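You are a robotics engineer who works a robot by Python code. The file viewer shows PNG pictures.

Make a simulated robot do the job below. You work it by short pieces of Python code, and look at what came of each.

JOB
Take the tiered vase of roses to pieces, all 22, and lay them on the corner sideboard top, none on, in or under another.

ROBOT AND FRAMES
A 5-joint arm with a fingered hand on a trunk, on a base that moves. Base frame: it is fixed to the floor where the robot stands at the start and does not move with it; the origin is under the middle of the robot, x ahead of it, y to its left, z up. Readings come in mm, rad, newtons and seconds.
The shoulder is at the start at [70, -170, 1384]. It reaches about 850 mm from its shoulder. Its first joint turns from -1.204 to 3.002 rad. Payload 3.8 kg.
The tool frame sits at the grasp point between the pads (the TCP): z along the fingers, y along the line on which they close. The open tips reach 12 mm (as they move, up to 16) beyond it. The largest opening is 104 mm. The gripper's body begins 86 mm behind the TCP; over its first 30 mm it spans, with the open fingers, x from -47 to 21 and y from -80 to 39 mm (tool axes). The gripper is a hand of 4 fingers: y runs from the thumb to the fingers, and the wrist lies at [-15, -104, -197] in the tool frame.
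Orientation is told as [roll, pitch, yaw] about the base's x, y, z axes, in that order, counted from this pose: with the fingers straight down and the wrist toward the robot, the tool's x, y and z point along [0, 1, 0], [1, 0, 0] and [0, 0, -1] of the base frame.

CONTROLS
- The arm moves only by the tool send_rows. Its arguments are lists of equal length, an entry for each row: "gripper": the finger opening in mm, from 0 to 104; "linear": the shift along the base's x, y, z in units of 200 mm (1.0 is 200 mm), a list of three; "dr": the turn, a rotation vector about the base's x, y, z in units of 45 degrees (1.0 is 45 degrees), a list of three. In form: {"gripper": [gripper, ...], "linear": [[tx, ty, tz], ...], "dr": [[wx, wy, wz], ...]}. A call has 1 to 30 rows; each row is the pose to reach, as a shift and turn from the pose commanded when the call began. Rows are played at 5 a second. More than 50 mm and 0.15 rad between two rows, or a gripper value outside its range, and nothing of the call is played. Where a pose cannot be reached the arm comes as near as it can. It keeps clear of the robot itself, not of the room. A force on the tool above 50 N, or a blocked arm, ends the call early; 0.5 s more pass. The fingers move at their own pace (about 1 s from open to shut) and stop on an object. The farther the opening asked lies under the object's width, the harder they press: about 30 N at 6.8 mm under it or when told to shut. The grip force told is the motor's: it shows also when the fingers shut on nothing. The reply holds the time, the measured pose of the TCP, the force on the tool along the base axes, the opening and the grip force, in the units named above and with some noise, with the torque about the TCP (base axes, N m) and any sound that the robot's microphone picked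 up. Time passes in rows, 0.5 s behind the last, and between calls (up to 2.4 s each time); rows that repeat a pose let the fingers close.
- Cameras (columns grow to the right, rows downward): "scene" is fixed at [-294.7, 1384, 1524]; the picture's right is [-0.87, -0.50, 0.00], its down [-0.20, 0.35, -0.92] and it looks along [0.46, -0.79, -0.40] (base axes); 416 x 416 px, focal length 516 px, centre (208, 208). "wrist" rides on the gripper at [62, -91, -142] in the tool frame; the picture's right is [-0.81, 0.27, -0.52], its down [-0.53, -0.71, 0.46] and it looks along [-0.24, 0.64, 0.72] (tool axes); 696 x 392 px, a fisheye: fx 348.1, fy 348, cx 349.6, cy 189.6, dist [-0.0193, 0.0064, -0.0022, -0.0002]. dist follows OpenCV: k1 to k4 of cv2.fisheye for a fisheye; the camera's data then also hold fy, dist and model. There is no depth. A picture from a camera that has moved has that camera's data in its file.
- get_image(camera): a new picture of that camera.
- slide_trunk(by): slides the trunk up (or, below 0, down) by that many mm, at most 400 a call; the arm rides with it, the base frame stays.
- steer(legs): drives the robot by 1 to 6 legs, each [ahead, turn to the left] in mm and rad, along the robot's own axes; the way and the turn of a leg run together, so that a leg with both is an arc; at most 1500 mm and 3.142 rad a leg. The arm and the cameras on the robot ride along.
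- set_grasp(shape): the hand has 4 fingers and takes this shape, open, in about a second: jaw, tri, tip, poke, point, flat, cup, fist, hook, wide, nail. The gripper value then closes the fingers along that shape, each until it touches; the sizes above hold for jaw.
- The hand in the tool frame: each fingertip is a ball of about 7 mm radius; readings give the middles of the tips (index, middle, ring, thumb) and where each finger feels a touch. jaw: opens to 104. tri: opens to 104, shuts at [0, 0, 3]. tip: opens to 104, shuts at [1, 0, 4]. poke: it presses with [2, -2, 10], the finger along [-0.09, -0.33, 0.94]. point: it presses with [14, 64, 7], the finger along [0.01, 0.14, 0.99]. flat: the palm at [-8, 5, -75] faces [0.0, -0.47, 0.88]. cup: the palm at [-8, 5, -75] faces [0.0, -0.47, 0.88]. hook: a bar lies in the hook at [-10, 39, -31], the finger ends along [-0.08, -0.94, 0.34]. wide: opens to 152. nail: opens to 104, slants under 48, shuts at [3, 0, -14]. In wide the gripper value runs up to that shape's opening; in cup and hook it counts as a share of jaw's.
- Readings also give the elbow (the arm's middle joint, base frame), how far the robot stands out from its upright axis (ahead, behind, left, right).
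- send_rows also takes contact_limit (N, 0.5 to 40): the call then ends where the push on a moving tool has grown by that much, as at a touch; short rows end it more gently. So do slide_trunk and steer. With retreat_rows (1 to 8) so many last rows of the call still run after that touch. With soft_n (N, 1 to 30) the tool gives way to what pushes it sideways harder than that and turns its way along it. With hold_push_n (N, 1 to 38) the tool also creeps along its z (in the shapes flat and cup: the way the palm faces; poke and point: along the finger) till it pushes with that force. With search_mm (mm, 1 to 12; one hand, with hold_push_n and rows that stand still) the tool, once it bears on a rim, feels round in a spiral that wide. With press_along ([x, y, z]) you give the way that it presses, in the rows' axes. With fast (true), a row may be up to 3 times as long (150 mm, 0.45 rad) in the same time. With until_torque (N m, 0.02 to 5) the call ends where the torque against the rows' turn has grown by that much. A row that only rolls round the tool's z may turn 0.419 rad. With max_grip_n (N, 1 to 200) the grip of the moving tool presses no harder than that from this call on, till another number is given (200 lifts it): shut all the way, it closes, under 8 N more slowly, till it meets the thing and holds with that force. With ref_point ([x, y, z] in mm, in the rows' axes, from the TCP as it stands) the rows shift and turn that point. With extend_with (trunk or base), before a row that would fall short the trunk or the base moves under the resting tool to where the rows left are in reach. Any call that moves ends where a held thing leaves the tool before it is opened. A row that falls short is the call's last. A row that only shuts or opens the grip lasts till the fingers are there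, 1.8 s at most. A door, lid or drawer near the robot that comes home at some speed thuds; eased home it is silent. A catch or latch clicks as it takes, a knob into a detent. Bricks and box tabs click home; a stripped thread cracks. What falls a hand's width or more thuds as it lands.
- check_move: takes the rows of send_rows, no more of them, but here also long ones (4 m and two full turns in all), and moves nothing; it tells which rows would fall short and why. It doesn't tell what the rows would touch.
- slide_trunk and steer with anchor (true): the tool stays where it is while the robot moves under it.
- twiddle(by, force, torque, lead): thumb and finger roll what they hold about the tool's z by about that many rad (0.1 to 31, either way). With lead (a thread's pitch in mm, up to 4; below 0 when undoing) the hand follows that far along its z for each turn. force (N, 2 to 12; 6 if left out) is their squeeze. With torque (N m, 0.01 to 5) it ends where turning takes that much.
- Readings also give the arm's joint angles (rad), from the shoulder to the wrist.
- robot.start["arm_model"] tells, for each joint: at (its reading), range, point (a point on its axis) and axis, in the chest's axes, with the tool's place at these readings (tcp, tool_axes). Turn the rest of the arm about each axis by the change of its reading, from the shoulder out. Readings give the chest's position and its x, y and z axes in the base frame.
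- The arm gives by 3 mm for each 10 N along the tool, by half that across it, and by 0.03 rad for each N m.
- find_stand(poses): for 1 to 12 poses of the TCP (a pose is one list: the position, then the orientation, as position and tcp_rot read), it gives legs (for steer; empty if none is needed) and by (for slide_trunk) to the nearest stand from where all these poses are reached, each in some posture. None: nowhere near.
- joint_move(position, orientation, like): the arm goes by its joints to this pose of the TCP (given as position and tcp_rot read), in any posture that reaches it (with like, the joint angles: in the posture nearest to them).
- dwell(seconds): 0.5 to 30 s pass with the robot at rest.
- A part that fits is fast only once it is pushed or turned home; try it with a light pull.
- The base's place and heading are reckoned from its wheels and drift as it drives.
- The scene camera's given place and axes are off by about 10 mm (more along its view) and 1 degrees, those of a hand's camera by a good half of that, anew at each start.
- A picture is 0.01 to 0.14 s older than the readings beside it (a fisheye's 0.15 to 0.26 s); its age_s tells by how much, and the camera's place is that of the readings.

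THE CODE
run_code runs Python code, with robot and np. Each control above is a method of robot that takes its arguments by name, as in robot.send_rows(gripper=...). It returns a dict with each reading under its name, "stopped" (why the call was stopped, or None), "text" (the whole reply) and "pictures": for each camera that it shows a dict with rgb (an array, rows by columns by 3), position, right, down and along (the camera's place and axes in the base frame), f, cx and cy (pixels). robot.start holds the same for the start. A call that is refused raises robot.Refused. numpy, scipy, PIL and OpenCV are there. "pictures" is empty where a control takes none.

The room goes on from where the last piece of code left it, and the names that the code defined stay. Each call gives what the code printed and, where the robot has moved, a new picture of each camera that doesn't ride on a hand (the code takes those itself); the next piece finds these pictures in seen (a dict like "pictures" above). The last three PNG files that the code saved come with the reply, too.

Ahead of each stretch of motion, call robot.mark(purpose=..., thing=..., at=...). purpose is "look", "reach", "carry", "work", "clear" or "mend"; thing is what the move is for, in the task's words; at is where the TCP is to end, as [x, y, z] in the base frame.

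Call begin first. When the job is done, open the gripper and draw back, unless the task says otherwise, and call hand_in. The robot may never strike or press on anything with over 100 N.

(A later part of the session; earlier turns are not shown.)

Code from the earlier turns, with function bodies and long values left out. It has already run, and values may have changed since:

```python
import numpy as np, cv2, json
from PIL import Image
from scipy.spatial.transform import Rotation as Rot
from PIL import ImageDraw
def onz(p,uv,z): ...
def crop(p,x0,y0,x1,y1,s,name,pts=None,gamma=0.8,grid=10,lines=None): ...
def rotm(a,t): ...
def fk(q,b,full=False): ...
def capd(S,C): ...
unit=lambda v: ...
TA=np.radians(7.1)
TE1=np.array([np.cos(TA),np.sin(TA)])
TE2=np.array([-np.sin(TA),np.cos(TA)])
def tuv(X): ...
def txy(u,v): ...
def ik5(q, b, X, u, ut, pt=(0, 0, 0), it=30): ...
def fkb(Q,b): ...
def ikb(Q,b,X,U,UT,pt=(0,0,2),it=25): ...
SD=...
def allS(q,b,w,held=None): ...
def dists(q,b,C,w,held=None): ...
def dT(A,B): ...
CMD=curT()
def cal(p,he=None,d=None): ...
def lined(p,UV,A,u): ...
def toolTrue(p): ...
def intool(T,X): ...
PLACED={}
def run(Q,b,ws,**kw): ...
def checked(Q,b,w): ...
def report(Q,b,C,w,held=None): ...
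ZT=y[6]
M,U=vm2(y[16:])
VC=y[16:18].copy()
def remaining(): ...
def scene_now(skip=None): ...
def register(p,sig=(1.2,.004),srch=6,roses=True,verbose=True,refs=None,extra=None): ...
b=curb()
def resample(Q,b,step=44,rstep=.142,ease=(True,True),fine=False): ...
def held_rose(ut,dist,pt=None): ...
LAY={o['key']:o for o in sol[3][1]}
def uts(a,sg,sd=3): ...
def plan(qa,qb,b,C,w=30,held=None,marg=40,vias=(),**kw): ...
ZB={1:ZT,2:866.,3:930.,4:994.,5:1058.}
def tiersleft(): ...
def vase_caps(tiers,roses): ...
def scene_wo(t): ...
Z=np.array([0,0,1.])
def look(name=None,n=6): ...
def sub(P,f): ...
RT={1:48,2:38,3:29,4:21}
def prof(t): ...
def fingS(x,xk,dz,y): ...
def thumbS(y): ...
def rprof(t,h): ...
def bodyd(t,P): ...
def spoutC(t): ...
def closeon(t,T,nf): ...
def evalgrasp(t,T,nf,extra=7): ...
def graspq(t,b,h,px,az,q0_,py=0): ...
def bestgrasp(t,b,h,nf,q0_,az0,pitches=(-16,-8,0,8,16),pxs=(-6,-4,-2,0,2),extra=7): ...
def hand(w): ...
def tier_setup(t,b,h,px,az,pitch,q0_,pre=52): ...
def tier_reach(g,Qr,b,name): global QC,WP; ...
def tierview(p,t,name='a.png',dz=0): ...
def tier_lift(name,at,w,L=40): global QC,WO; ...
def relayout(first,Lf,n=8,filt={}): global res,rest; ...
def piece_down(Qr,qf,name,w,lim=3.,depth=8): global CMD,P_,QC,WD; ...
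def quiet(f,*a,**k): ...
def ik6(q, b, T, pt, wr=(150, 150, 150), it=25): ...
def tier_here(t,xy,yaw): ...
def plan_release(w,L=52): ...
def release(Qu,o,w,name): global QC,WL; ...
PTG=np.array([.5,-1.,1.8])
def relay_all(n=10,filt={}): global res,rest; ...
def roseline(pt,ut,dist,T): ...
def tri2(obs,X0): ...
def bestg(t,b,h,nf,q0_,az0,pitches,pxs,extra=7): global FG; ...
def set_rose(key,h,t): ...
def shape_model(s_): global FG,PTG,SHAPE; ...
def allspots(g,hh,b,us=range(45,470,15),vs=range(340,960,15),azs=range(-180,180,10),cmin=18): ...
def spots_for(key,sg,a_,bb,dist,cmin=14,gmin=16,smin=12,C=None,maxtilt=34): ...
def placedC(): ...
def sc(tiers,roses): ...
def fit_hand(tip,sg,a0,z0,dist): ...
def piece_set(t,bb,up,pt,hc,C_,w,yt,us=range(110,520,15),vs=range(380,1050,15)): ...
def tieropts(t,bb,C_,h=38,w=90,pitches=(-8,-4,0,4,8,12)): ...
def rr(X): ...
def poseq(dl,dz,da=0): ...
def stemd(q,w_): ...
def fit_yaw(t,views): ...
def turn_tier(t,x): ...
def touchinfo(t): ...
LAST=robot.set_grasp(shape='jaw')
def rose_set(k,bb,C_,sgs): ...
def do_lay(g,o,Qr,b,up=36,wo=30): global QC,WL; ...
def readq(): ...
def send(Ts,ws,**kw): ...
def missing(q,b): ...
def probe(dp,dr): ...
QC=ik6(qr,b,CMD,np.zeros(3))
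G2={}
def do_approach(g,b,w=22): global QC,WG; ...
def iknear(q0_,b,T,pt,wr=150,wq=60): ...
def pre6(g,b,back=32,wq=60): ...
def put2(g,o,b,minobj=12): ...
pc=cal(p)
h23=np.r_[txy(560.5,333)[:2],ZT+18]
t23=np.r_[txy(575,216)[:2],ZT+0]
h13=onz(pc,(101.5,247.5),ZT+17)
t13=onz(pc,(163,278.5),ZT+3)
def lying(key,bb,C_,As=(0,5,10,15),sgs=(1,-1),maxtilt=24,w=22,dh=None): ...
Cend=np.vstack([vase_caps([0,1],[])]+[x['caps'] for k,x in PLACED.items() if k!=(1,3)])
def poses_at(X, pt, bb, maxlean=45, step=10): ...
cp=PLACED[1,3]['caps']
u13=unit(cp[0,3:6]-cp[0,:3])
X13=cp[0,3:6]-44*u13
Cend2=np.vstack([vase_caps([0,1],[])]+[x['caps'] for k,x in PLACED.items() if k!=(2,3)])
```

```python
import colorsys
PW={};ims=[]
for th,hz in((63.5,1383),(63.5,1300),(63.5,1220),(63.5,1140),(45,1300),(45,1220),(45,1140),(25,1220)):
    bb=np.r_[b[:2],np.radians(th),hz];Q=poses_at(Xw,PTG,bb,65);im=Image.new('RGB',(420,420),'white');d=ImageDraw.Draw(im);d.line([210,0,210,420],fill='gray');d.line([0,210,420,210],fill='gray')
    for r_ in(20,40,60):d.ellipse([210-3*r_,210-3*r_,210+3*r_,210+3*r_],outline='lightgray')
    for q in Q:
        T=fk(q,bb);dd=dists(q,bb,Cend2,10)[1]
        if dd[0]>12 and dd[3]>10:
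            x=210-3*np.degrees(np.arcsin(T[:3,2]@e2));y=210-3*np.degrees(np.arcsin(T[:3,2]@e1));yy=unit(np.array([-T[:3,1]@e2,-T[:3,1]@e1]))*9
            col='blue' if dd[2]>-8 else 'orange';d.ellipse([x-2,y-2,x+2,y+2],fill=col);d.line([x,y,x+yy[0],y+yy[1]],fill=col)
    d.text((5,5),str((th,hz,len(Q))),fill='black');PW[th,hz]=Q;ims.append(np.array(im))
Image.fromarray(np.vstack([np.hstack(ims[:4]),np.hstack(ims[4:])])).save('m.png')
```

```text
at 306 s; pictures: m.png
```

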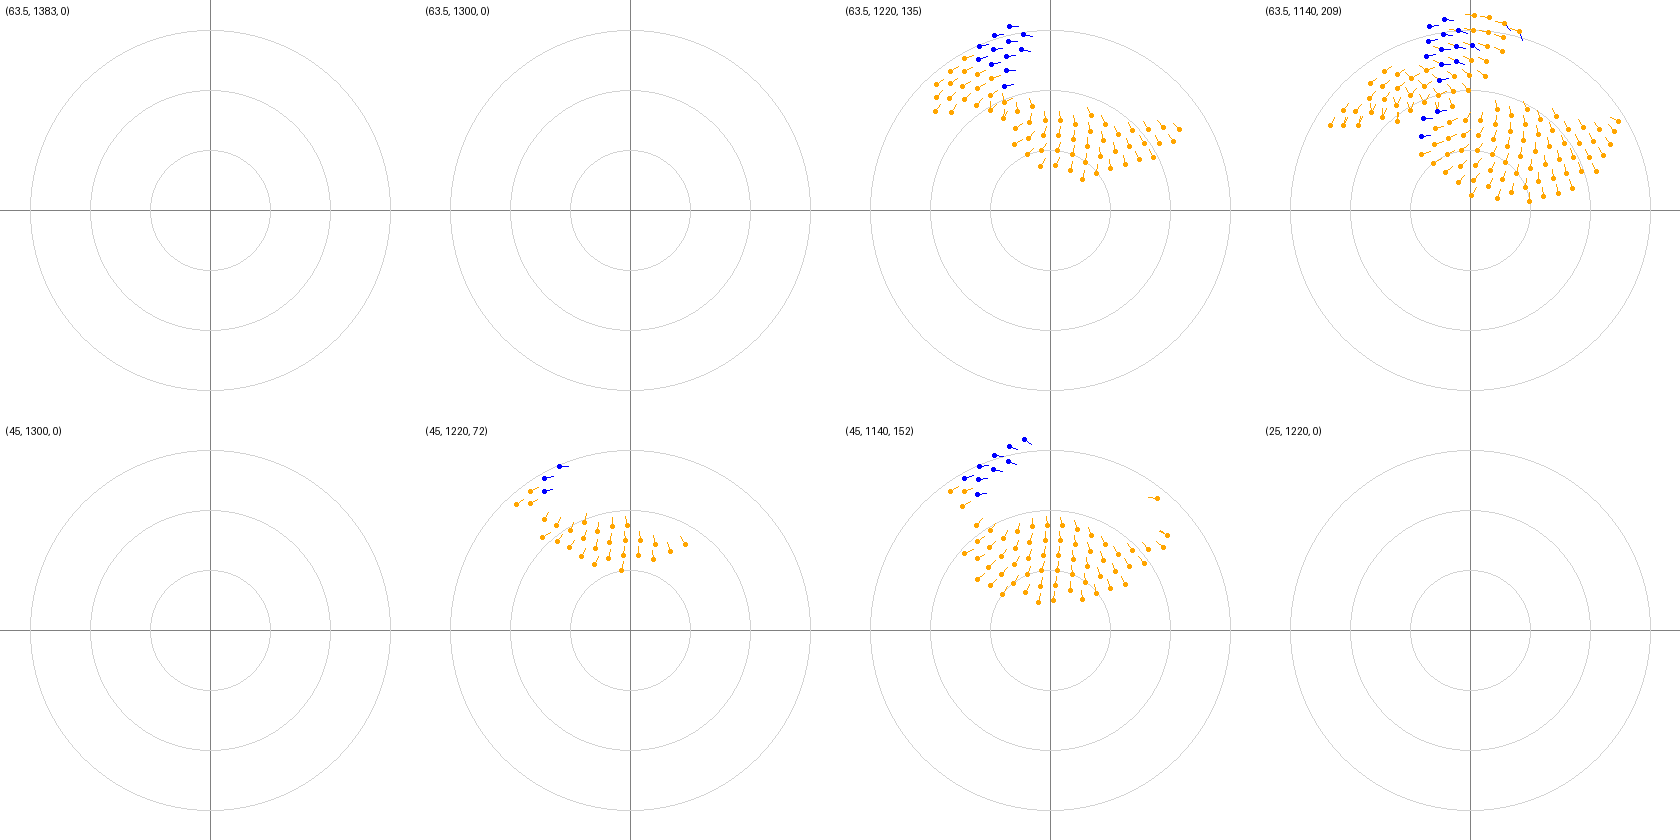

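```python
C13=np.vstack([vase_caps(tiersleft(),remaining())]+[x['caps'] for k,x in PLACED.items() if k!=(1,3)])
X13=cp[0,3:6]-46*u13;print(tuv(X13),X13[2]-ZT,np.degrees(np.arcsin(u13[2])),QC.round(2),dT(fk(QC,b),CMD))
Q=poses_at(X13,PTG,b,35);q13=min(Q,key=lambda q:np.linalg.norm(fk(q,b)[:3,:3]@uts(24,1)-u13))
for a_ in(16,20,24,28):
    q,e=ik5(q13,b,X13,u13,uts(a_,1),PTG);T=fk(q,b);print(a_,round(e,1),q.round(2),'tilt',np.degrees(np.arcsin(T[2,1])).round(),dists(q,b,C13,24)[1].round())
    for du,dv,daz in((50,20,0),(50,20,-15),(60,40,-10)):
        u2=rotm([0,0,1],np.radians(daz))@u13;q2_,e=ik5(q,b,X13+du*e1+dv*e2,u2,uts(a_,1),PTG);print('     ',du,dv,daz,round(e,1),q2_.round(2),np.degrees(np.arcsin(fk(q2_,b)[2,1])).round(),dists(q2_,b,C13,30)[1].round())
```

```text
[[327.007  95.238]] 12.060676480799316 6.164109914999948 [ 0.07  0.9   1.33 -1.5  -0.23] (array([0., 0., 0.]), array([0., 0., 0.]))
16 190.9 [-0.17  0.84  0.25  1.14  0.77] tilt 36.0 [ 17.  43.  50. 190.]
      50 20 0 49.0 [-0.62  0.96  0.8   0.35  1.02] 6.0 [  5.  -2.  43. 206.]
      50 20 -15 639.9 [2.93 1.81 0.25 1.97 1.98] -32.0 [ 372.  403. -164.  241.]
      60 40 -10 1012.0 [2.93 0.94 0.25 1.97 1.19] -60.0 [525. 546. -43. 212.]
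20 1.3 [-0.4   0.88  0.32  0.7   0.85] tilt 12.0 [ 17.   0. -14. 196.]
      50 20 0 49.3 [-0.31  0.86  0.31  0.68  0.81] 15.0 [ 25.  -6.  16. 193.]
      50 20 -15 0.0 [-0.28  0.89  0.39  0.38  0.97] 12.0 [ 55.  -1.  41. 198.]
      60 40 -10 694.9 [2.93 1.87 0.25 1.97 1.83] -32.0 [ 357.  370. -163.  238.]
24 0.0 [-0.57  0.94  0.62  0.41  0.89] tilt 4.0 [ 19.   2.   9. 204.]
      50 20 0 1054.3 [2.93 0.88 0.25 1.97 1.29] -57.0 [525. 546. -31. 208.]
      50 20 -15 0.0 [-0.37  0.92  0.56  0.2   0.97] 9.0 [ 55.   0.  57. 201.]
      60 40 -10 0.0 [-0.27  0.89  0.45  0.33  0.86] 12.0 [ 52.  -1.  61. 198.]
28 0.0 [-0.63  0.96  0.75  0.25  0.87] tilt -0.0 [ 20.  -0.  26. 207.]
      50 20 0 1035.4 [2.35 0.8  0.25 1.97 0.76] -36.0 [520. 546. 172. 191.]
      50 20 -15 0.0 [-0.4   0.92  0.65  0.07  0.94] 6.0 [ 53.   1.  71. 202.]
      60 40 -10 0.0 [-0.33  0.91  0.59  0.16  0.85] 8.0 [ 51.   0.  77. 200.]
at 306 s; pictures: none, as the robot has not moved
```

```python
pt13=np.array([-2.5,-1.3,3.2]);ut13=uts(28,1)
qg,e=ik5(np.array([-0.63,0.96,0.75,0.25,0.87]),b,X13,u13,ut13,pt13);T=fk(qg,b);print(e,dists(qg,b,C13,24)[1].round(1))
T2_=T.copy();T2_[:3,3]+=42*unit(Z-T[:3,2]);qp=iknear(qg,b,T2_,pt13,wq=40);print(qp.round(2),dists(qp,b,scene_now(),26)[1].round())
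Q=plan(QC,qp,b,scene_now(),w=26,marg=40);Qr=resample(Q,b,fine=True);m=report(Qr,b,scene_now(),26)
print(np.c_[tuv(fkb(Qr,b)[1]),fkb(Qr,b)[1][:,2]-ZT].round().astype(int).tolist(),checked(Qr,b,26),Qr[:,1].max(),[round(dists(q,b,C13,26)[1][2]) for q in Qr])
```

```text
0.0001065079667117948 [ 20.3   1.4  27.8 208.6]
[-0.89  1.15  0.95  0.25  1.14] [ 17.  41.  27. 228.]
n 14 obj [33, 51, 43, 37, 43, 56, 72, 80, 64, 48, 35, 23, 18, 17] min obj/table/wall/self [ 17.  41.  27. 204.]
[[397, 266, 191], [404, 234, 185], [411, 207, 171], [415, 186, 155], [415, 170, 136], [409, 156, 118], [401, 143, 102], [389, 132, 89], [375, 123, 79], [359, 115, 70], [341, 109, 63], [328, 106, 58], [322, 105, 56], [321, 105, 55]] True 1.2016577934105694 [115, 114, 112, 95, 84, 77, 72, 68, 64, 60, 45, 33, 28, 27]
at 306 s; pictures: scene
```

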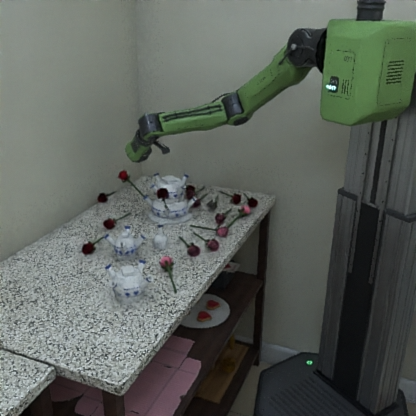

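```python
for wq in(40,100,200):
    q=iknear(qg,b,T2_,pt13,wq=wq);print(q.round(2),dists(q,b,scene_now(),26)[1].round())
T2_=T.copy();T2_[:3,3]+=40*unit(Z*1.3-T[:3,2]*.7+.3*e1);qp=iknear(qg,b,T2_,pt13,wq=100);print(qp.round(2),dists(qp,b,scene_now(),26)[1].round())
Q=plan(QC,qp,b,scene_now(),w=26,marg=36);Qr=resample(Q,b,fine=True);m=report(Qr,b,scene_now(),26);print(Qr[:,1].max())
if m[0]>12 and m[2]>14 and checked(Qr,b,26):
    robot.mark(purpose='mend',thing='red rose knocked against its neighbour',at=T[:3,3].round().tolist())
    quiet(run,Qr,b,np.interp(range(len(Qr)),[0,5],[0,26]))
    if not LAST['stopped']:
        QC=Qr[-1];WP=look('pre13');register(WP,roses=False);print(dT(toolTrue(WP),CMD))
        crop(cal(WP),0,0,696,392,2,'a.png',gamma=.7,grid=20,lines=[np.linspace(x['caps'][0,:3],x['caps'][0,3:6],5) for x in PLACED.values()],pts={'X':X13})
```

```text
[-0.89  1.15  0.95  0.25  1.14] [ 17.  41.  27. 228.]
[-0.85  1.12  0.87  0.38  1.06] [ 16.  42.  12. 225.]
[-0.83  1.11  0.85  0.41  0.98] [ 15.  41.   9. 224.]
[-0.81  1.11  0.85  0.35  1.03] [ 21.  41.  14. 224.]
n 14 obj [32, 46, 51, 37, 36, 44, 56, 69, 83, 69, 45, 33, 23, 21] min obj/table/wall/self [ 21.  41.  14. 204.]
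1.1190285952323327
pos [705.5, -195.9, 855.3] err [-1.1  4.3  0. ] [ 0.    -0.006  0.002] F [-0.3, 0.1, -0.5] w 26.9 0.1 chest 1383.1 t 309.0
["joints allow a turn about the tool's z of: [0.0, 0.0]"]

reg d [-0.9  0.4  0.8] [-0.002 -0.005 -0.005] table 102 0.22 {}
(array([-1.1,  2.6,  0.6]), array([-0.   , -0.01 , -0.001]))
at 309 s; pictures: scene, a.png
```

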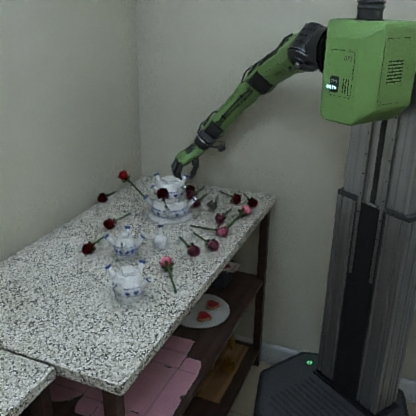

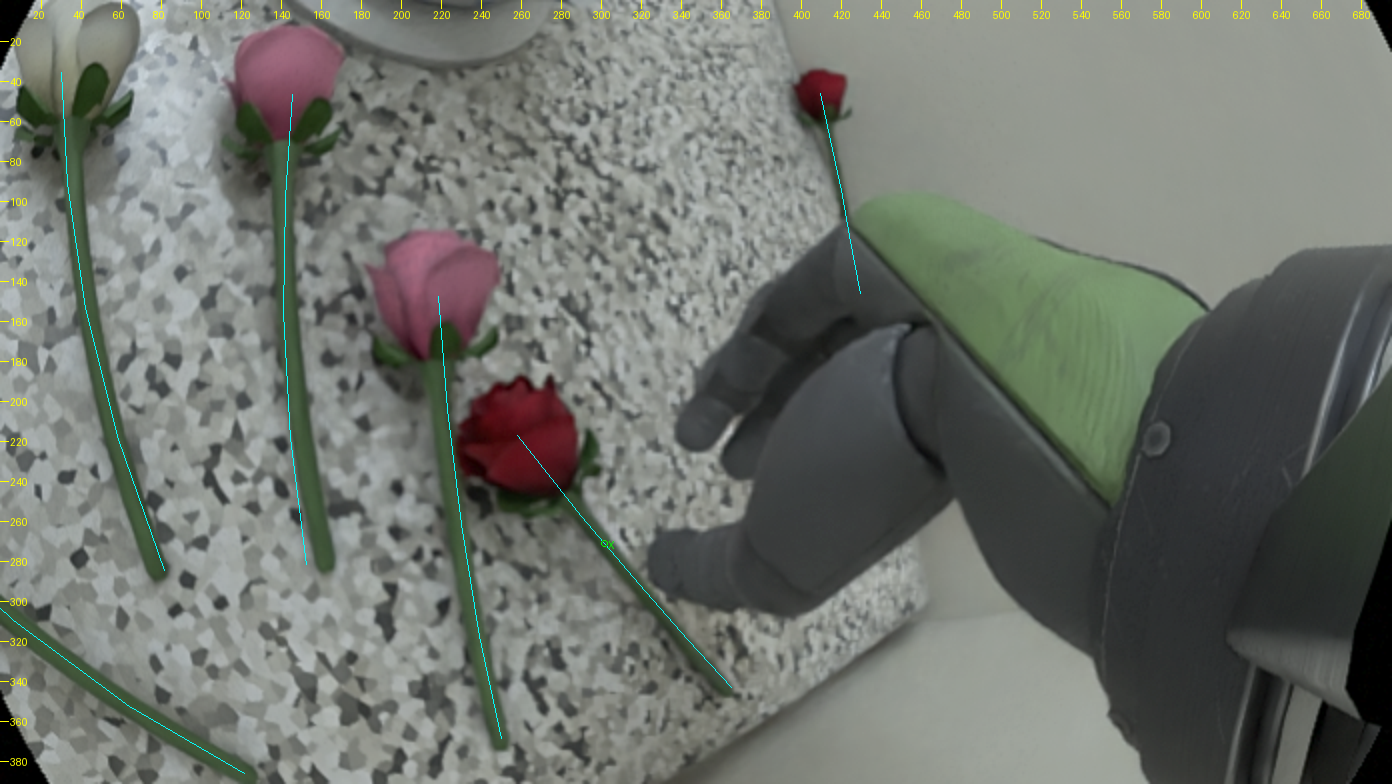

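```python
E=np.linalg.inv(CMD)@toolTrue(WP);ptE=E[:3,:3]@pt13+E[:3,3];utE=E[:3,:3]@ut13
pcw=cal(WP);Xs=X13+0.;n_=unit(np.cross(u13,Z));off=lined(pcw,np.array([[300.5,272.5],[322,298.5]]),X13,u13);print('stem off px',off)
qg,e=ik5(qg,b,X13+[0,0,.8],u13,utE,ptE);Qa=QC+np.outer([.25,.6,.85,.97,1],qg-QC);m=report(Qa,b,C13,24);print(e,[intool(fk(q,b)@E,X13)[0].round().tolist() for q in Qa])
if e<.3 and m[0]>10 and checked(Qa,b,24):
    quiet(run,Qa,b,24);QC=Qa[-1];WG=look('at13');WG['d']=WP['d'].copy();register(WG,roses=False);err=intool(toolTrue(WG),X13)[0]-pt13;print(err.round(1),LAST.get('touch'))
    crop(cal(WG),230,130,500,380,4,'a.png',gamma=.7,grid=20,lines=[np.linspace(cp[0,:3],cp[0,3:6],9)],pts={'X':X13})
    if np.abs(err).max()<3 and not LAST['stopped']:
        run([QC,QC],b,[12,0],max_grip_n=8);WH=look('closed13');crop(cal(WH,None,WG['d']),230,130,500,380,4,'b.png',gamma=.7,grid=20,lines=[np.linspace(cp[0,:3],cp[0,3:6],9)])
```

```text
stem off px [-1.645 -2.169]
n 5 obj [42, 33, 26, 22, 21] min obj/table/wall/self [ 21.   2.  14. 208.]
0.0002986822708093489 [[8.0, -5.0, 33.0], [6.0, -4.0, 20.0], [1.0, -2.0, 10.0], [-1.0, -1.0, 5.0], [-2.0, -1.0, 4.0]]
pos [704.2, -204.9, 814.5] err [-1.   2.2 -1.5] [-0.003  0.002  0.01 ] F [-0.2, 0.5, 0.3] w 25.1 0.1 chest 1379.8 t 310.4
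["joints allow a turn about the tool's z of: [0.0, 0.0]"]

reg d [-0.8 -1.7 -0.1] [-0.003 -0.004 -0.002] table 76 0.2 {}
[ 1.2  0.5 -0.6] None
pos [704.0, -205.0, 814.4] err [-1.2  2.1 -1.6] [-0.     0.001  0.009] F [0.1, 0.7, -0.4] w 11.1 7.9 chest 1379.8 t 311.7
['mean force: [0.17, 0.06, 0.23]', 'touch: [[5.4, 5.5, -0.2], [-10.4, 4.4, 4.5], -, [0.4, -1.0, 0.9]]', "joints allow a turn about the tool's z of: [0.0, 0.0]"]
at 312 s; pictures: scene, a.png, b.png
```

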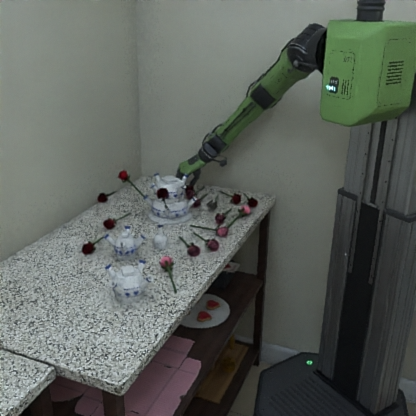

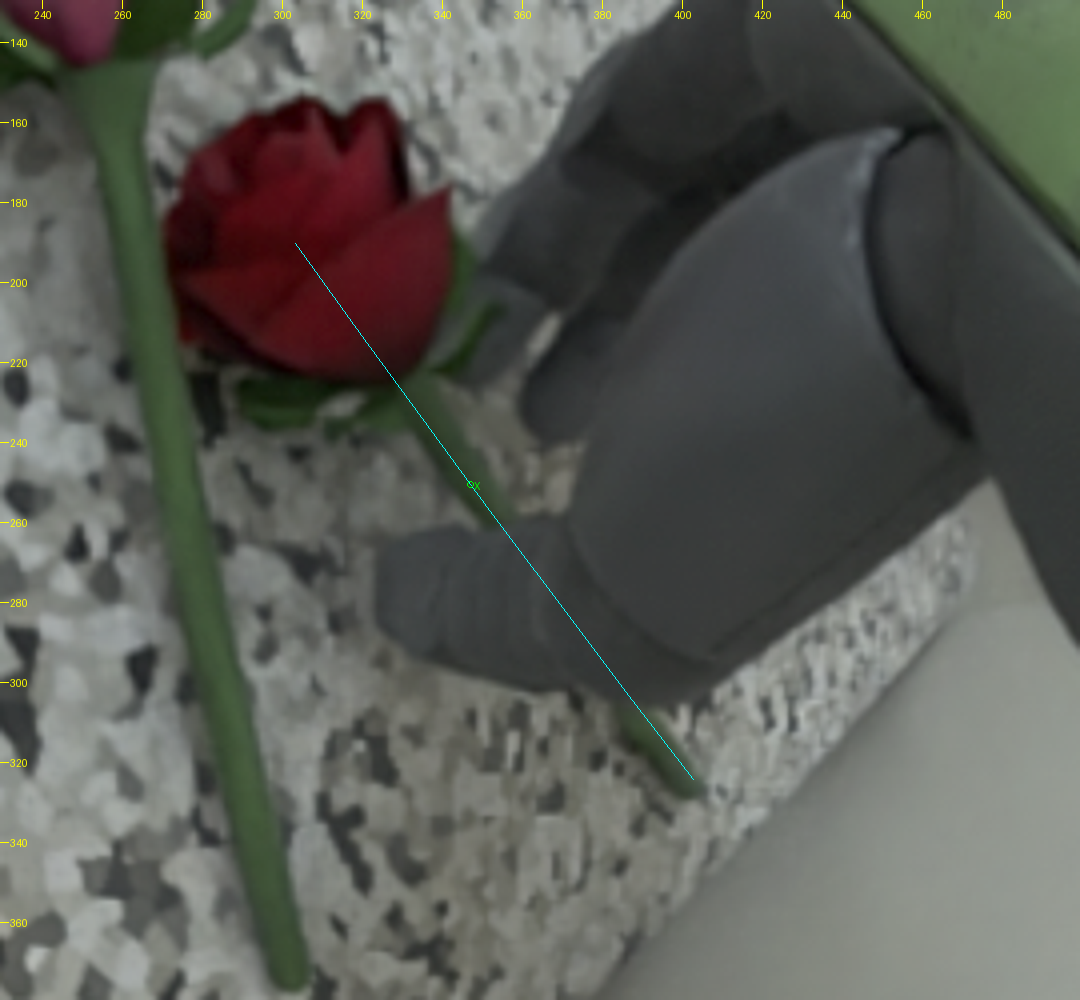

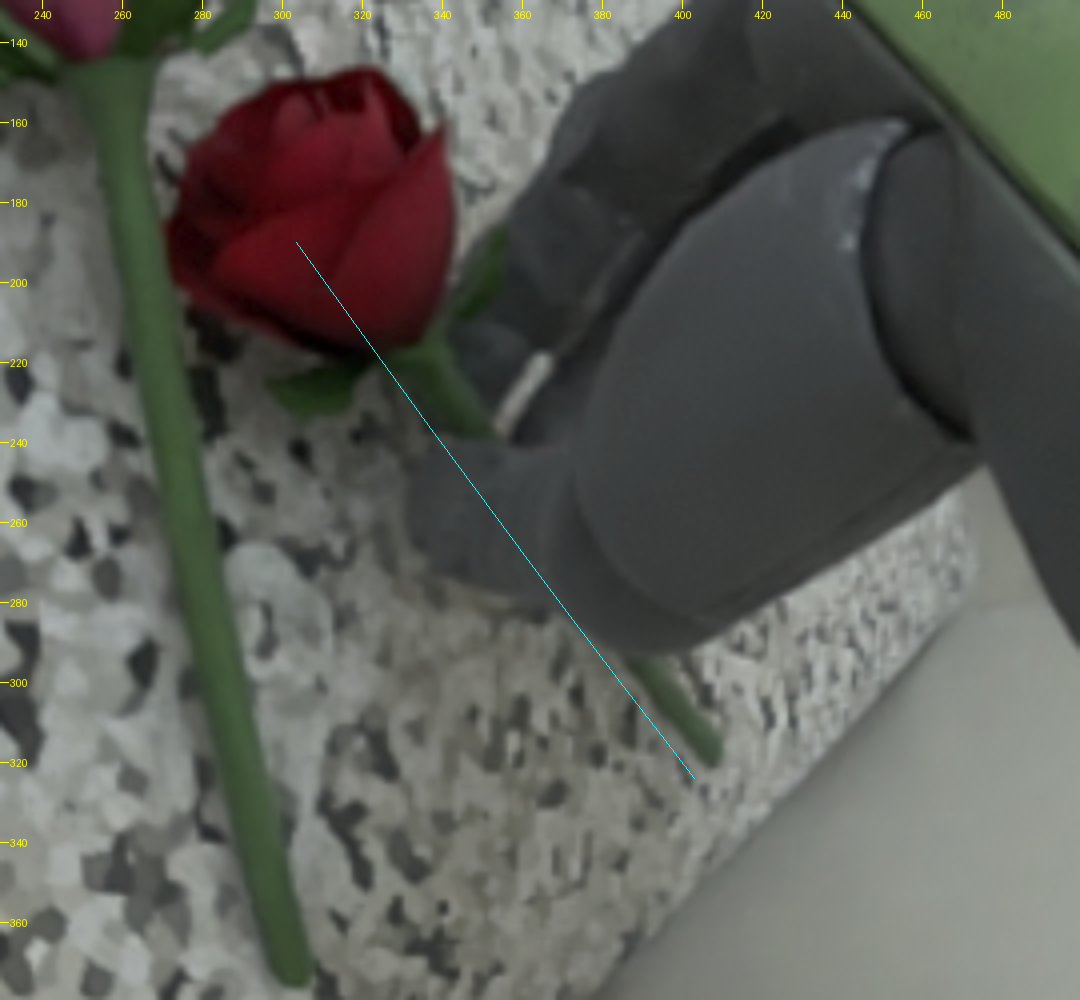

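```python
X0=X13+[0,0,.8];Qm=[];q=QC
for f_,dz in((.06,2),(.3,4),(.62,4),(.88,3),(1,1.2),):
    u2=rotm([0,0,1],np.radians(-15*f_))@u13;Xn=X0+f_*(56*e1+22*e2)+[0,0,dz];q,e=ik5(q,b,Xn,u2,utE,ptE);Qm.append(q);assert e<.3
Qm=np.array(Qm);hd_=held_rose(ut13,54.,pt13);report(Qm,b,C13,5,hd_);print([round(capd(allS(q,b,5,hd_)[2],C13).min()) for q in Qm],[dists(q,b,C13,30)[1].round().tolist() for q in Qm[[0,-1]]])
Tf=fk(Qm[-1],b);Qu=[Qm[-1]]
for dz in(8,24,40):T2_=Tf.copy();T2_[2,3]+=dz;Qu.append(iknear(Qu[-1],b,T2_,ptE,wq=30))
Qu=np.array(Qu);report(Qu,b,C13,32)
if checked(np.vstack([Qm,Qu]),b,0):
    robot.mark(purpose='mend',thing='red rose knocked against its neighbour',at=Tf[:3,3].round().tolist())
    quiet(run,Qm,b,0);QC=Qm[-1]
    if not LAST['stopped']:
        robot.mark(purpose='clear',thing='red rose knocked against its neighbour',at=fk(Qu[-1],b)[:3,3].round().tolist())
        quiet(run,Qu,b,[28,32,32,32]);QC=Qu[-1]
        hn=Xn+46*u2;set_rose((1,3),hn,hn-130*u2);PLACED[1,3]['X']=Xn
        WL=look('laid13');register(WL,roses=False);crop(cal(WL),0,0,696,392,2,'l.png',gamma=.7,grid=20,lines=[np.linspace(x['caps'][0,:3],x['caps'][0,3:6],5) for x in PLACED.values()])
```

```text
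n 5 obj [2, 10, 24, 38, 46] min obj/table/wall/self [  2.  -1.  25. 202.]
[2, 10, 24, 38, 46] [[23.0, 4.0, 26.0, 209.0], [58.0, 4.0, 69.0, 202.0]]
n 4 obj [58, 62, 71, 80] min obj/table/wall/self [ 58.   3.  66. 202.]
pos [755.4, -176.8, 817.0] err [-2.4  0.8 -0.1] [-0.003  0.001  0.003] F [0.5, 0.7, -0.6] w 7.9 7.6 chest 1379.8 t 313.2
['touch: [[4.7, 3.8, 1.6], [-9.3, 4.1, 5.2], -, [-0.1, -1.7, 1.7]]', "joints allow a turn about the tool's z of: [0.0, 0.0]"]

pos [755.8, -176.3, 857.5] err [-2.1  1.3  0.4] [-0.003  0.002  0.002] F [-0.5, 1.1, 0.6] w 29.4 0.0 chest 1379.8 t 315.3
["joints allow a turn about the tool's z of: [0.0, 0.0]"]

(1, 3) head [[365. 159.]] tip [[416.  40.]] 130.0
reg d [ 1.9 -0.3 -2.4] [ 0.003 -0.009  0.002] table 124 0.29 {}
at 315 s; pictures: scene, l.png
```

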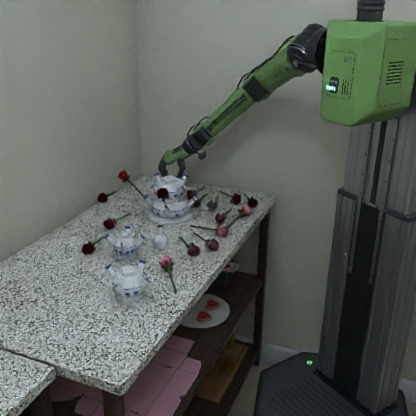

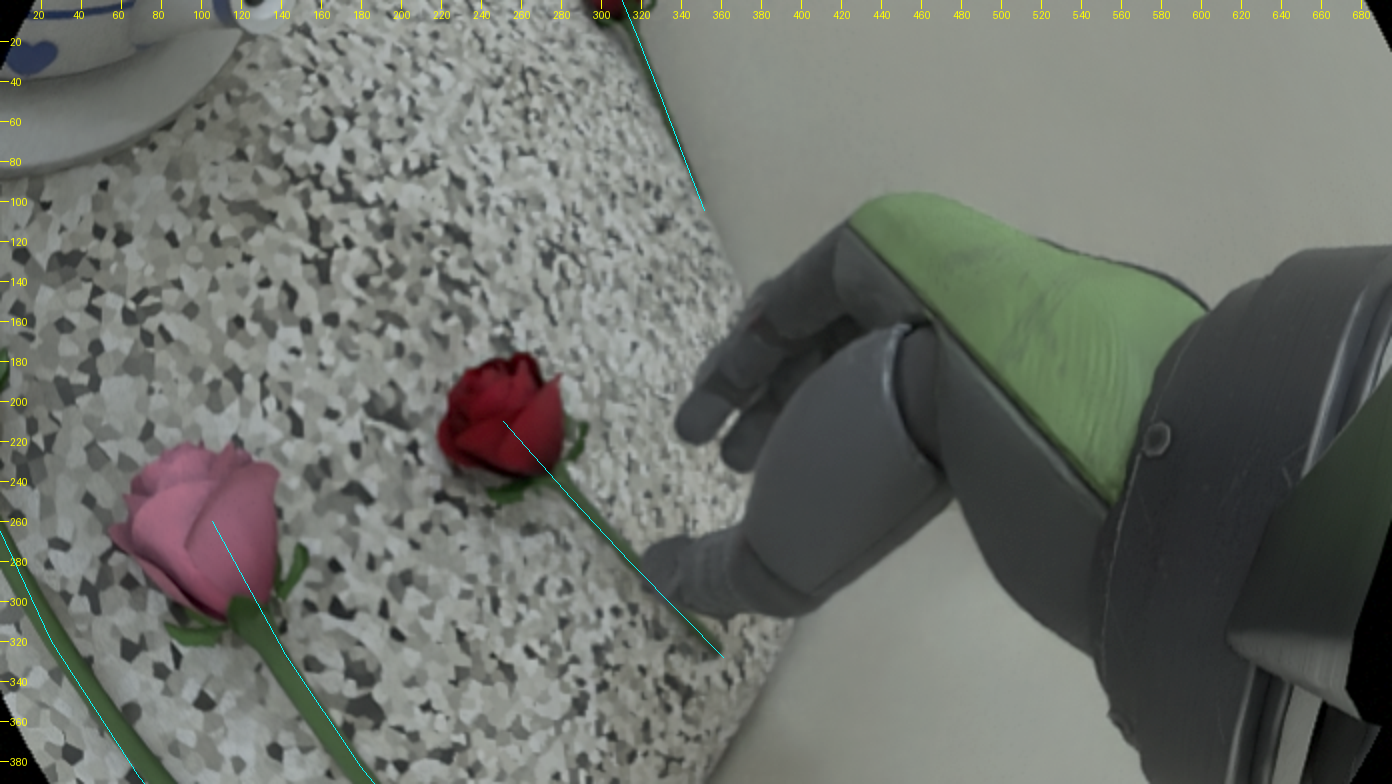

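```python
b=np.r_[b[:3],LAST['chest position'][2]];QC=ik6(QC,b,CMD,np.zeros(3));print(dT(fk(QC,b),CMD))
shape_model('tri')
def descent(qg,b,pt,dzs,wq=25):
    T=fk(qg,b);out=[];q=qg
    for dz in dzs[::-1]:
        T2_=T.copy();T2_[2,3]+=dz;q=iknear(q,b,T2_,pt,wq=wq) if dz>0 else qg;out.append(q)
    return np.array(out[::-1])
def tierclear(t,T,w):
    Hs,nf=hand(w);S_=np.c_[Hs[:,:3]@T[:3,:3].T+T[:3,3],Hs[:,3]];d,_=bodyd(t,S_[:,:3]);peg=np.array([[*VC,ZB[t]+56,*VC,ZB[t]+57,1]])
    rho=np.linalg.norm(S_[:,:2]-VC,axis=1);dp=np.hypot(np.maximum(rho-RT[t]*.8,0),np.maximum(S_[:,2]-ZB[t]-77,0))
    return round((d-S_[:,3]).min(),1),round(capd(S_,spoutC(t)).min(),1),round((dp-S_[:,3]).min(),1)
pt2=np.array([0,0,3.]);dzs=[58,48,34,20,9,3,0]
for az,pi_,h_ in((18,4,44),(16,4,44),(15,6,44),(18,2,44),(18,4,47)):
    qg,e=graspq(2,b,h_,0,(az,pi_),G2['A']['q']);T=fk(qg,b);r=evalgrasp(2,T,2,extra=5);Qd=descent(qg,b,pt2,dzs,wq=50)
    print(az,pi_,h_,round(e,1),'tilt',np.degrees(np.arcsin(T[2,0])).round(),r['y'],np.array(r['h']),r['dc'],'q2',Qd[:,1].round(2),[tierclear(2,fk(q,b),104) for q in Qd[[0,2,3,6]]],np.degrees(Rot.from_matrix(fk(Qd[0],b)[:3,:3]@T[:3,:3].T).as_rotvec()).round(1))
```

```text
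(array([ 0.,  0., -0.]), array([-0.001,  0.004, -0.   ]))
18 4 44 0.0 tilt -26.0 [52.7 51.4 54.2] [42. 48. 40.] [14.2 12.5 11.5] q2 [1.08 1.06 1.02 0.99 0.96 0.95 0.94] [(np.float64(28.7), np.float64(37.3), np.float64(25.2)), (np.float64(14.7), np.float64(25.7), np.float64(18.8)), (np.float64(9.7), np.float64(19.4), np.float64(15.5)), (np.float64(3.6), np.float64(11.1), np.float64(6.4))] [-2.2 -5.7 -0.3]
16 4 44 0.0 tilt -26.0 [52.7 51.4 54.2] [42. 48. 40.] [15.7 10.8 10.2] q2 [1.06 1.03 1.   0.97 0.95 0.93 0.93] [(np.float64(28.7), np.float64(35.7), np.float64(25.3)), (np.float64(14.7), np.float64(24.2), np.float64(18.7)), (np.float64(9.7), np.float64(17.9), np.float64(15.5)), (np.float64(3.6), np.float64(9.6), np.float64(6.4))] [-2.4 -5.5 -0.4]
15 6 44 0.0 tilt -23.0 [52.1 51.  54.8] [44. 48. 38.] [20.2 10.1 10.2] q2 [1.11 1.09 1.05 1.01 0.98 0.97 0.96] [(np.float64(26.5), np.float64(33.6), np.float64(23.7)), (np.float64(13.6), np.float64(23.4), np.float64(18.6)), (np.float64(8.6), np.float64(17.7), np.float64(15.6)), (np.float64(3.3), np.float64(10.0), np.float64(6.2))] [-2.1 -5.9 -0.3]
18 2 44 0.0 tilt -29.0 [53.3 51.6 53.6] [40. 46. 42.] [10.9 12.4 10.9] q2 [1.03 1.01 0.98 0.95 0.93 0.91 0.91] [(np.float64(30.9), np.float64(38.5), np.float64(26.8)), (np.float64(15.8), np.float64(25.9), np.float64(18.9)), (np.float64(10.6), np.float64(19.1), np.float64(15.4)), (np.float64(3.9), np.float64(10.3), np.float64(6.3))] [-2.5 -5.3 -0.4]
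18 4 47 0.0 tilt -27.0 [51.8 50.1 53.4] [44. 50. 42.] [15.7 13.2 12.8] q2 [1.08 1.06 1.02 0.99 0.96 0.95 0.94] [(np.float64(31.2), np.float64(39.1), np.float64(26.9)), (np.float64(16.0), np.float64(27.3), np.float64(19.2)), (np.float64(10.9), np.float64(20.8), np.float64(16.4)), (np.float64(4.4), np.float64(12.2), np.float64(9.5))] [-2.3 -5.7 -0.4]
at 315 s; pictures: none, as the robot has not moved
```

```python
qg,e=graspq(2,b,45,0,(18,4),G2['A']['q']);T=fk(qg,b);Qd=descent(qg,b,pt2,dzs,wq=50)
g2=dict(t=2,h=45,q=qg,qp=Qd[0],up=T[:3,:3].T@Z,pt=pt2,yt=T[:3,:3].T@np.r_[unit(M[2,0][:2]-VC),0],w=104)
shape_model('jaw');Cp=np.vstack([scene_now(),[[*VC,ZB[2]+52,*VC,ZB[2]+53,27]]])
Q=plan(QC,g2['qp'],b,Cp,w=100);Qr=resample(Q,b,fine=True);m=report(Qr,b,Cp,100);print(Qr[:,1].max(),np.c_[tuv(fkb(Qr,b)[1]),fkb(Qr,b)[1][:,2]-ZT].round().astype(int).tolist())
ws=np.interp(range(len(Qr)),[1,8],[32,102]);mm=np.array([dists(q,b,Cp,int(w_))[1] for q,w_ in zip(Qr,ws)]).min(0);print(mm.round())
if mm[0]>14 and mm[2]>15 and checked(Qr,b,100):
    robot.mark(purpose='reach',thing='second tier of the vase',at=T[:3,3].round().tolist())
    quiet(run,Qr,b,ws)
    if not LAST['stopped']:
        QC=Qr[-1];LAST=robot.set_grasp(shape='tri');WCUR=104;shape_model('tri');print(LAST['stopped'],LAST['fingertips'],LAST.get('touch'))
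        WP=look('preT2');register(WP);print('true-cmd',dT(toolTrue(WP),CMD));tierview(WP,2)
```

```text
n 12 obj [42, 42, 39, 42, 42, 54, 47, 39, 38, 33, 31, 31] min obj/table/wall/self [ 31.  54.  71. 221.]
1.2626469254003159 [[391, 132, 68], [405, 160, 91], [410, 188, 110], [404, 214, 125], [391, 237, 139], [371, 262, 155], [345, 289, 173], [314, 315, 185], [291, 333, 180], [282, 340, 174], [279, 343, 171], [278, 344, 170]]
[ 29.  57.  71. 221.]
pos [623.5, 33.9, 971.6] err [-0.8  1.6  0.1] [ 0.003 -0.003  0.002] F [0.2, 0.2, -0.6] w 97.2 0.1 chest 1379.8 t 317.9
["joints allow a turn about the tool's z of: [0.0, 0.0]"]

None [[8.1, 57.5, 3.2], [-9.4, 58.2, 3.8], [-25.5, -6.9, -51.0], [-0.3, -59.0, 1.8]] None
reg d [ 0.5 -1.8 -0.2] [-0.001 -0.002  0.001] table 158 0.23 {'11': (14, -0.6, 1.0), '10': (9, -0.9, -1.0)}
true-cmd (array([0.5, 0.8, 0.3]), array([-0.001, -0.004,  0.005]))
at 319 s; pictures: scene, a.png
```

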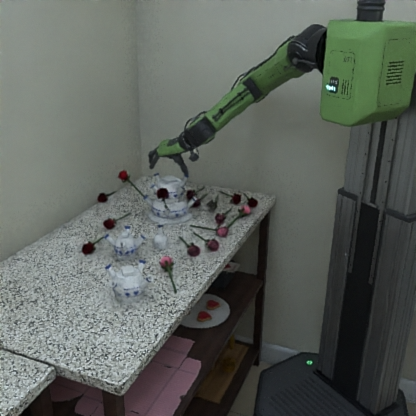

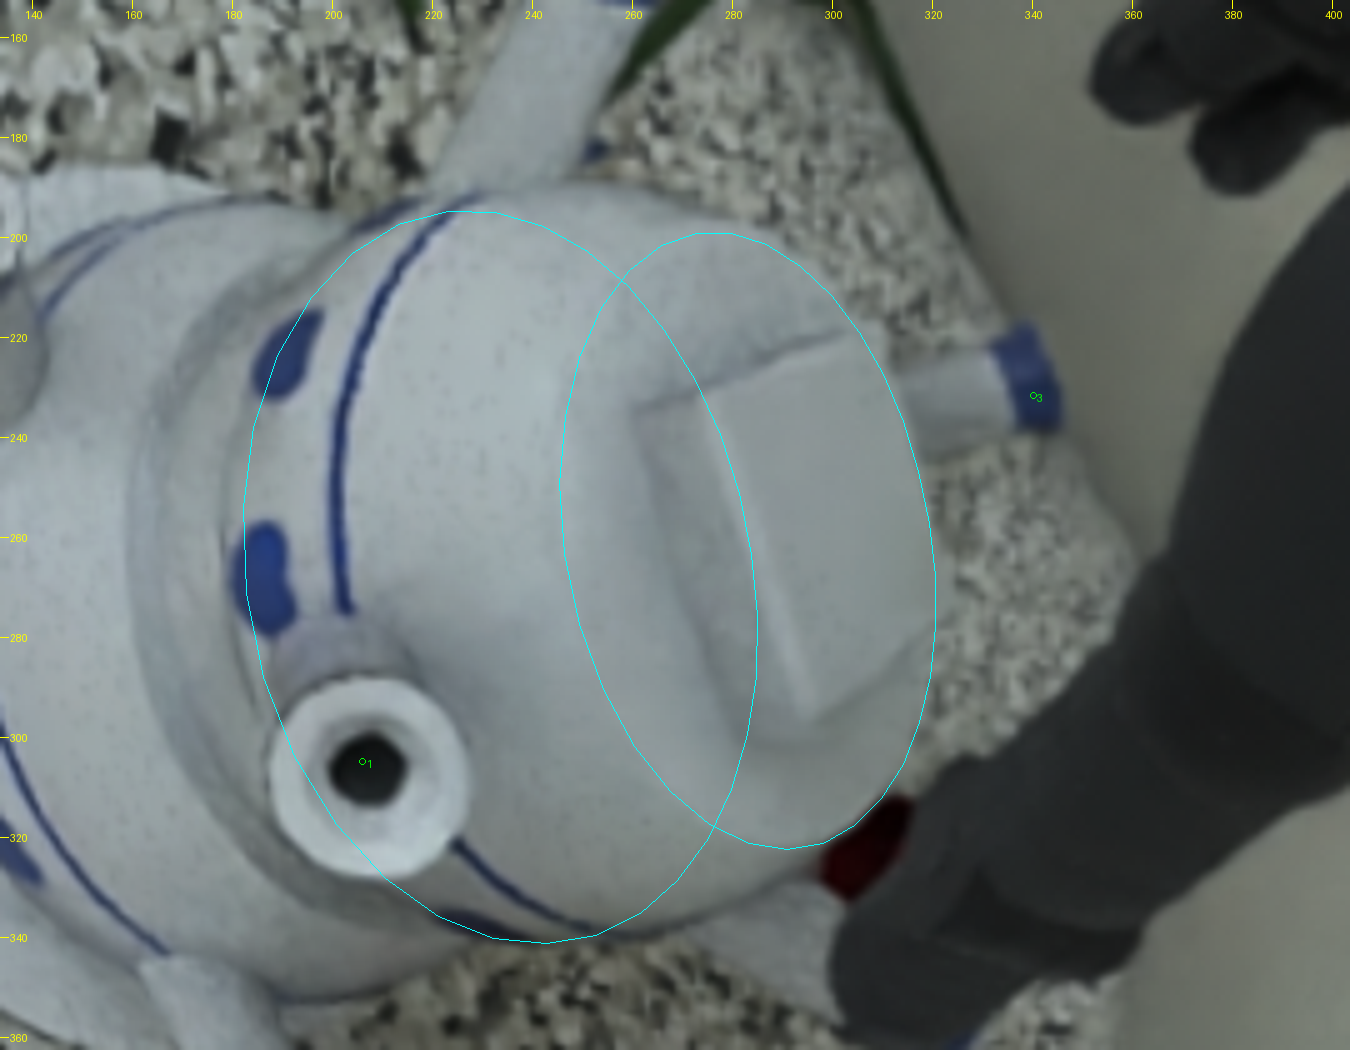

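```python
E=np.linalg.inv(CMD)@toolTrue(WP);ptE=E[:3,:3]@pt2+E[:3,3];upE=E[:3,:3]@g2['up'];X=np.r_[VC+[.4,.1],ZB[2]+45]
qg,e=ik5(g2['q'],b,X,Z,upE,ptE);Qd=descent(qg,b,ptE,dzs,wq=50)[1:];print(e,(qg-g2['q']).round(3),[tierclear(2,fk(q,b)@E,102) for q in Qd]);report(Qd,b,scene_wo(2),104)
if e<.3 and np.abs(qg-g2['q']).max()<.1 and checked(Qd,b,104):
    quiet(run,Qd,b,104);assert not LAST['stopped'];QC=Qd[-1]
    WG=look('atT2');WG['d']=WP['d'].copy();register(WG);err=intool(toolTrue(WG),X)[0]-pt2;print('off',err.round(1),LAST.get('touch'),evalgrasp(2,toolTrue(WG),2),LAST['fingertips']);tierview(WG,2,'c.png')
    G=dict(t=2,X=X,ptE=ptE,upE=upE,up=g2['up'],pt=pt2,hc=45,yt=g2['yt'])
    if np.abs(err).max()<3 and not LAST.get('touch'):
        run([QC,QC],b,[92,78],max_grip_n=22);touchinfo(2);print(LAST['fingertips'])
        WH=look('T2closed');WH['d']=WG['d'].copy();register(WH);tierview(WH,2)
```

```text
0.0021875094986522005 [ 0.096 -0.061 -0.041 -0.131  0.011] [(np.float64(21.8), np.float64(25.7), np.float64(20.8)), (np.float64(13.9), np.float64(19.3), np.float64(17.6)), (np.float64(8.8), np.float64(13.3), np.float64(14.8)), (np.float64(5.1), np.float64(9.0), np.float64(12.5)), (np.float64(3.5), np.float64(6.4), np.float64(10.5)), (np.float64(2.7), np.float64(5.2), np.float64(7.4))]
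n 6 obj [69, 64, 52, 43, 38, 35] min obj/table/wall/self [ 35.  99. 107. 196.]
at 319 s; pictures: none, as the robot has not moved
```

```python
Tg=fk(g2['q'],b).copy();Tg[:3,3]+=[.4,.1,0];qg=ik6(g2['q'],b,Tg@np.linalg.inv(E),ptE);Qd=descent(qg,b,ptE,dzs,wq=50)[1:]
print((qg-g2['q']).round(3),[tierclear(2,fk(q,b)@E,102) for q in Qd]);report(Qd,b,scene_wo(2),104)
if np.abs(qg-g2['q']).max()<.1 and checked(Qd,b,104):
    quiet(run,Qd,b,104);assert not LAST['stopped'];QC=Qd[-1]
    WG=look('atT2');WG['d']=WP['d'].copy();register(WG);Tt=toolTrue(WG);err=intool(Tt,X)[0]-pt2;print('off',err.round(1),LAST.get('touch'),evalgrasp(2,Tt,2),LAST['fingertips']);tierview(WG,2,'c.png')
    G=dict(t=2,X=CMD[:3,:3]@ptE+CMD[:3,3],ptE=ptE,upE=CMD[:3,:3].T@Z,up=Tt[:3,:3].T@Z,pt=pt2+err,hc=45,yt=Tt[:3,:3].T@np.r_[unit(M[2,0][:2]-VC),0])
    if np.abs(err).max()<3 and not LAST.get('touch'):
        run([QC,QC],b,[92,78],max_grip_n=22);touchinfo(2);print(LAST['fingertips'])
        WH=look('T2closed');WH['d']=WG['d'].copy();register(WH);tierview(WH,2)
```

```text
[ 0.001 -0.001 -0.001 -0.003  0.002] [(np.float64(21.5), np.float64(33.0), np.float64(20.6)), (np.float64(13.8), np.float64(26.2), np.float64(17.6)), (np.float64(8.7), np.float64(19.8), np.float64(14.8)), (np.float64(5.0), np.float64(15.3), np.float64(12.6)), (np.float64(3.4), np.float64(12.7), np.float64(10.6)), (np.float64(2.6), np.float64(11.4), np.float64(7.5))]
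n 6 obj [68, 62, 50, 40, 36, 33] min obj/table/wall/self [ 33.  98.  89. 204.]
pos [623.0, 33.4, 913.3] err [-1.4  2.  -0.1] [-0.004  0.002  0.002] F [-0.7, 0.4, -0.4] w 102.6 0.0 chest 1379.8 t 320.4
["joints allow a turn about the tool's z of: [0.0, 0.0]"]

reg d [ 1.4 -2.   1. ] [-0.006 -0.004  0.003] table 174 0.22 {'11': (14, -0.9, 0.8), '10': (6, -0.9, -0.7)}
off [0.9 0.3 1.5] None {'y': array([52. , 50.2, 53.5]), 'h': [np.float64(44.0), np.float64(50.0), np.float64(42.0)], 'dc': array([15.5, 13. , 12.5]), 'do': np.float64(11.8), 'w': np.float64(106.96333782365716)} [[8.1, 57.5, 3.2], [-9.4, 58.2, 3.8], [-24.4, -7.9, -54.6], [-0.3, -59.0, 1.8]]
pos [622.0, 33.6, 913.6] err [-2.4  2.2  0.2] [-0.004  0.002 -0.   ] F [-1.4, -1.2, 1.3] w 89.9 21.8 chest 1379.5 t 321.7
['mean force: [-1.24, -0.45, 0.51]', 'touch: [[7.7, 46.7, 4.7], [-7.8, 47.5, 5.3], -, [-0.4, -47.2, 5.8]]', "joints allow a turn about the tool's z of: [0.0, 0.0]"]
r 47.3 h 45.1 az 25
r 48.0 h 51.6 az 8
r 47.0 h 41.0 az -160
[[9.0, 52.4, 4.4], [-8.8, 51.2, 4.4], [-25.3, -6.6, -61.3], [0.1, -50.2, 3.2]]
reg d [ 0.4 -2.3 -0.7] [0.003 0.001 0.002] table 177 0.2 {'11': (14, -0.6, 1.2), '10': (6, -0.3, -1.0)}
at 322 s; pictures: scene, c.png, a.png
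```

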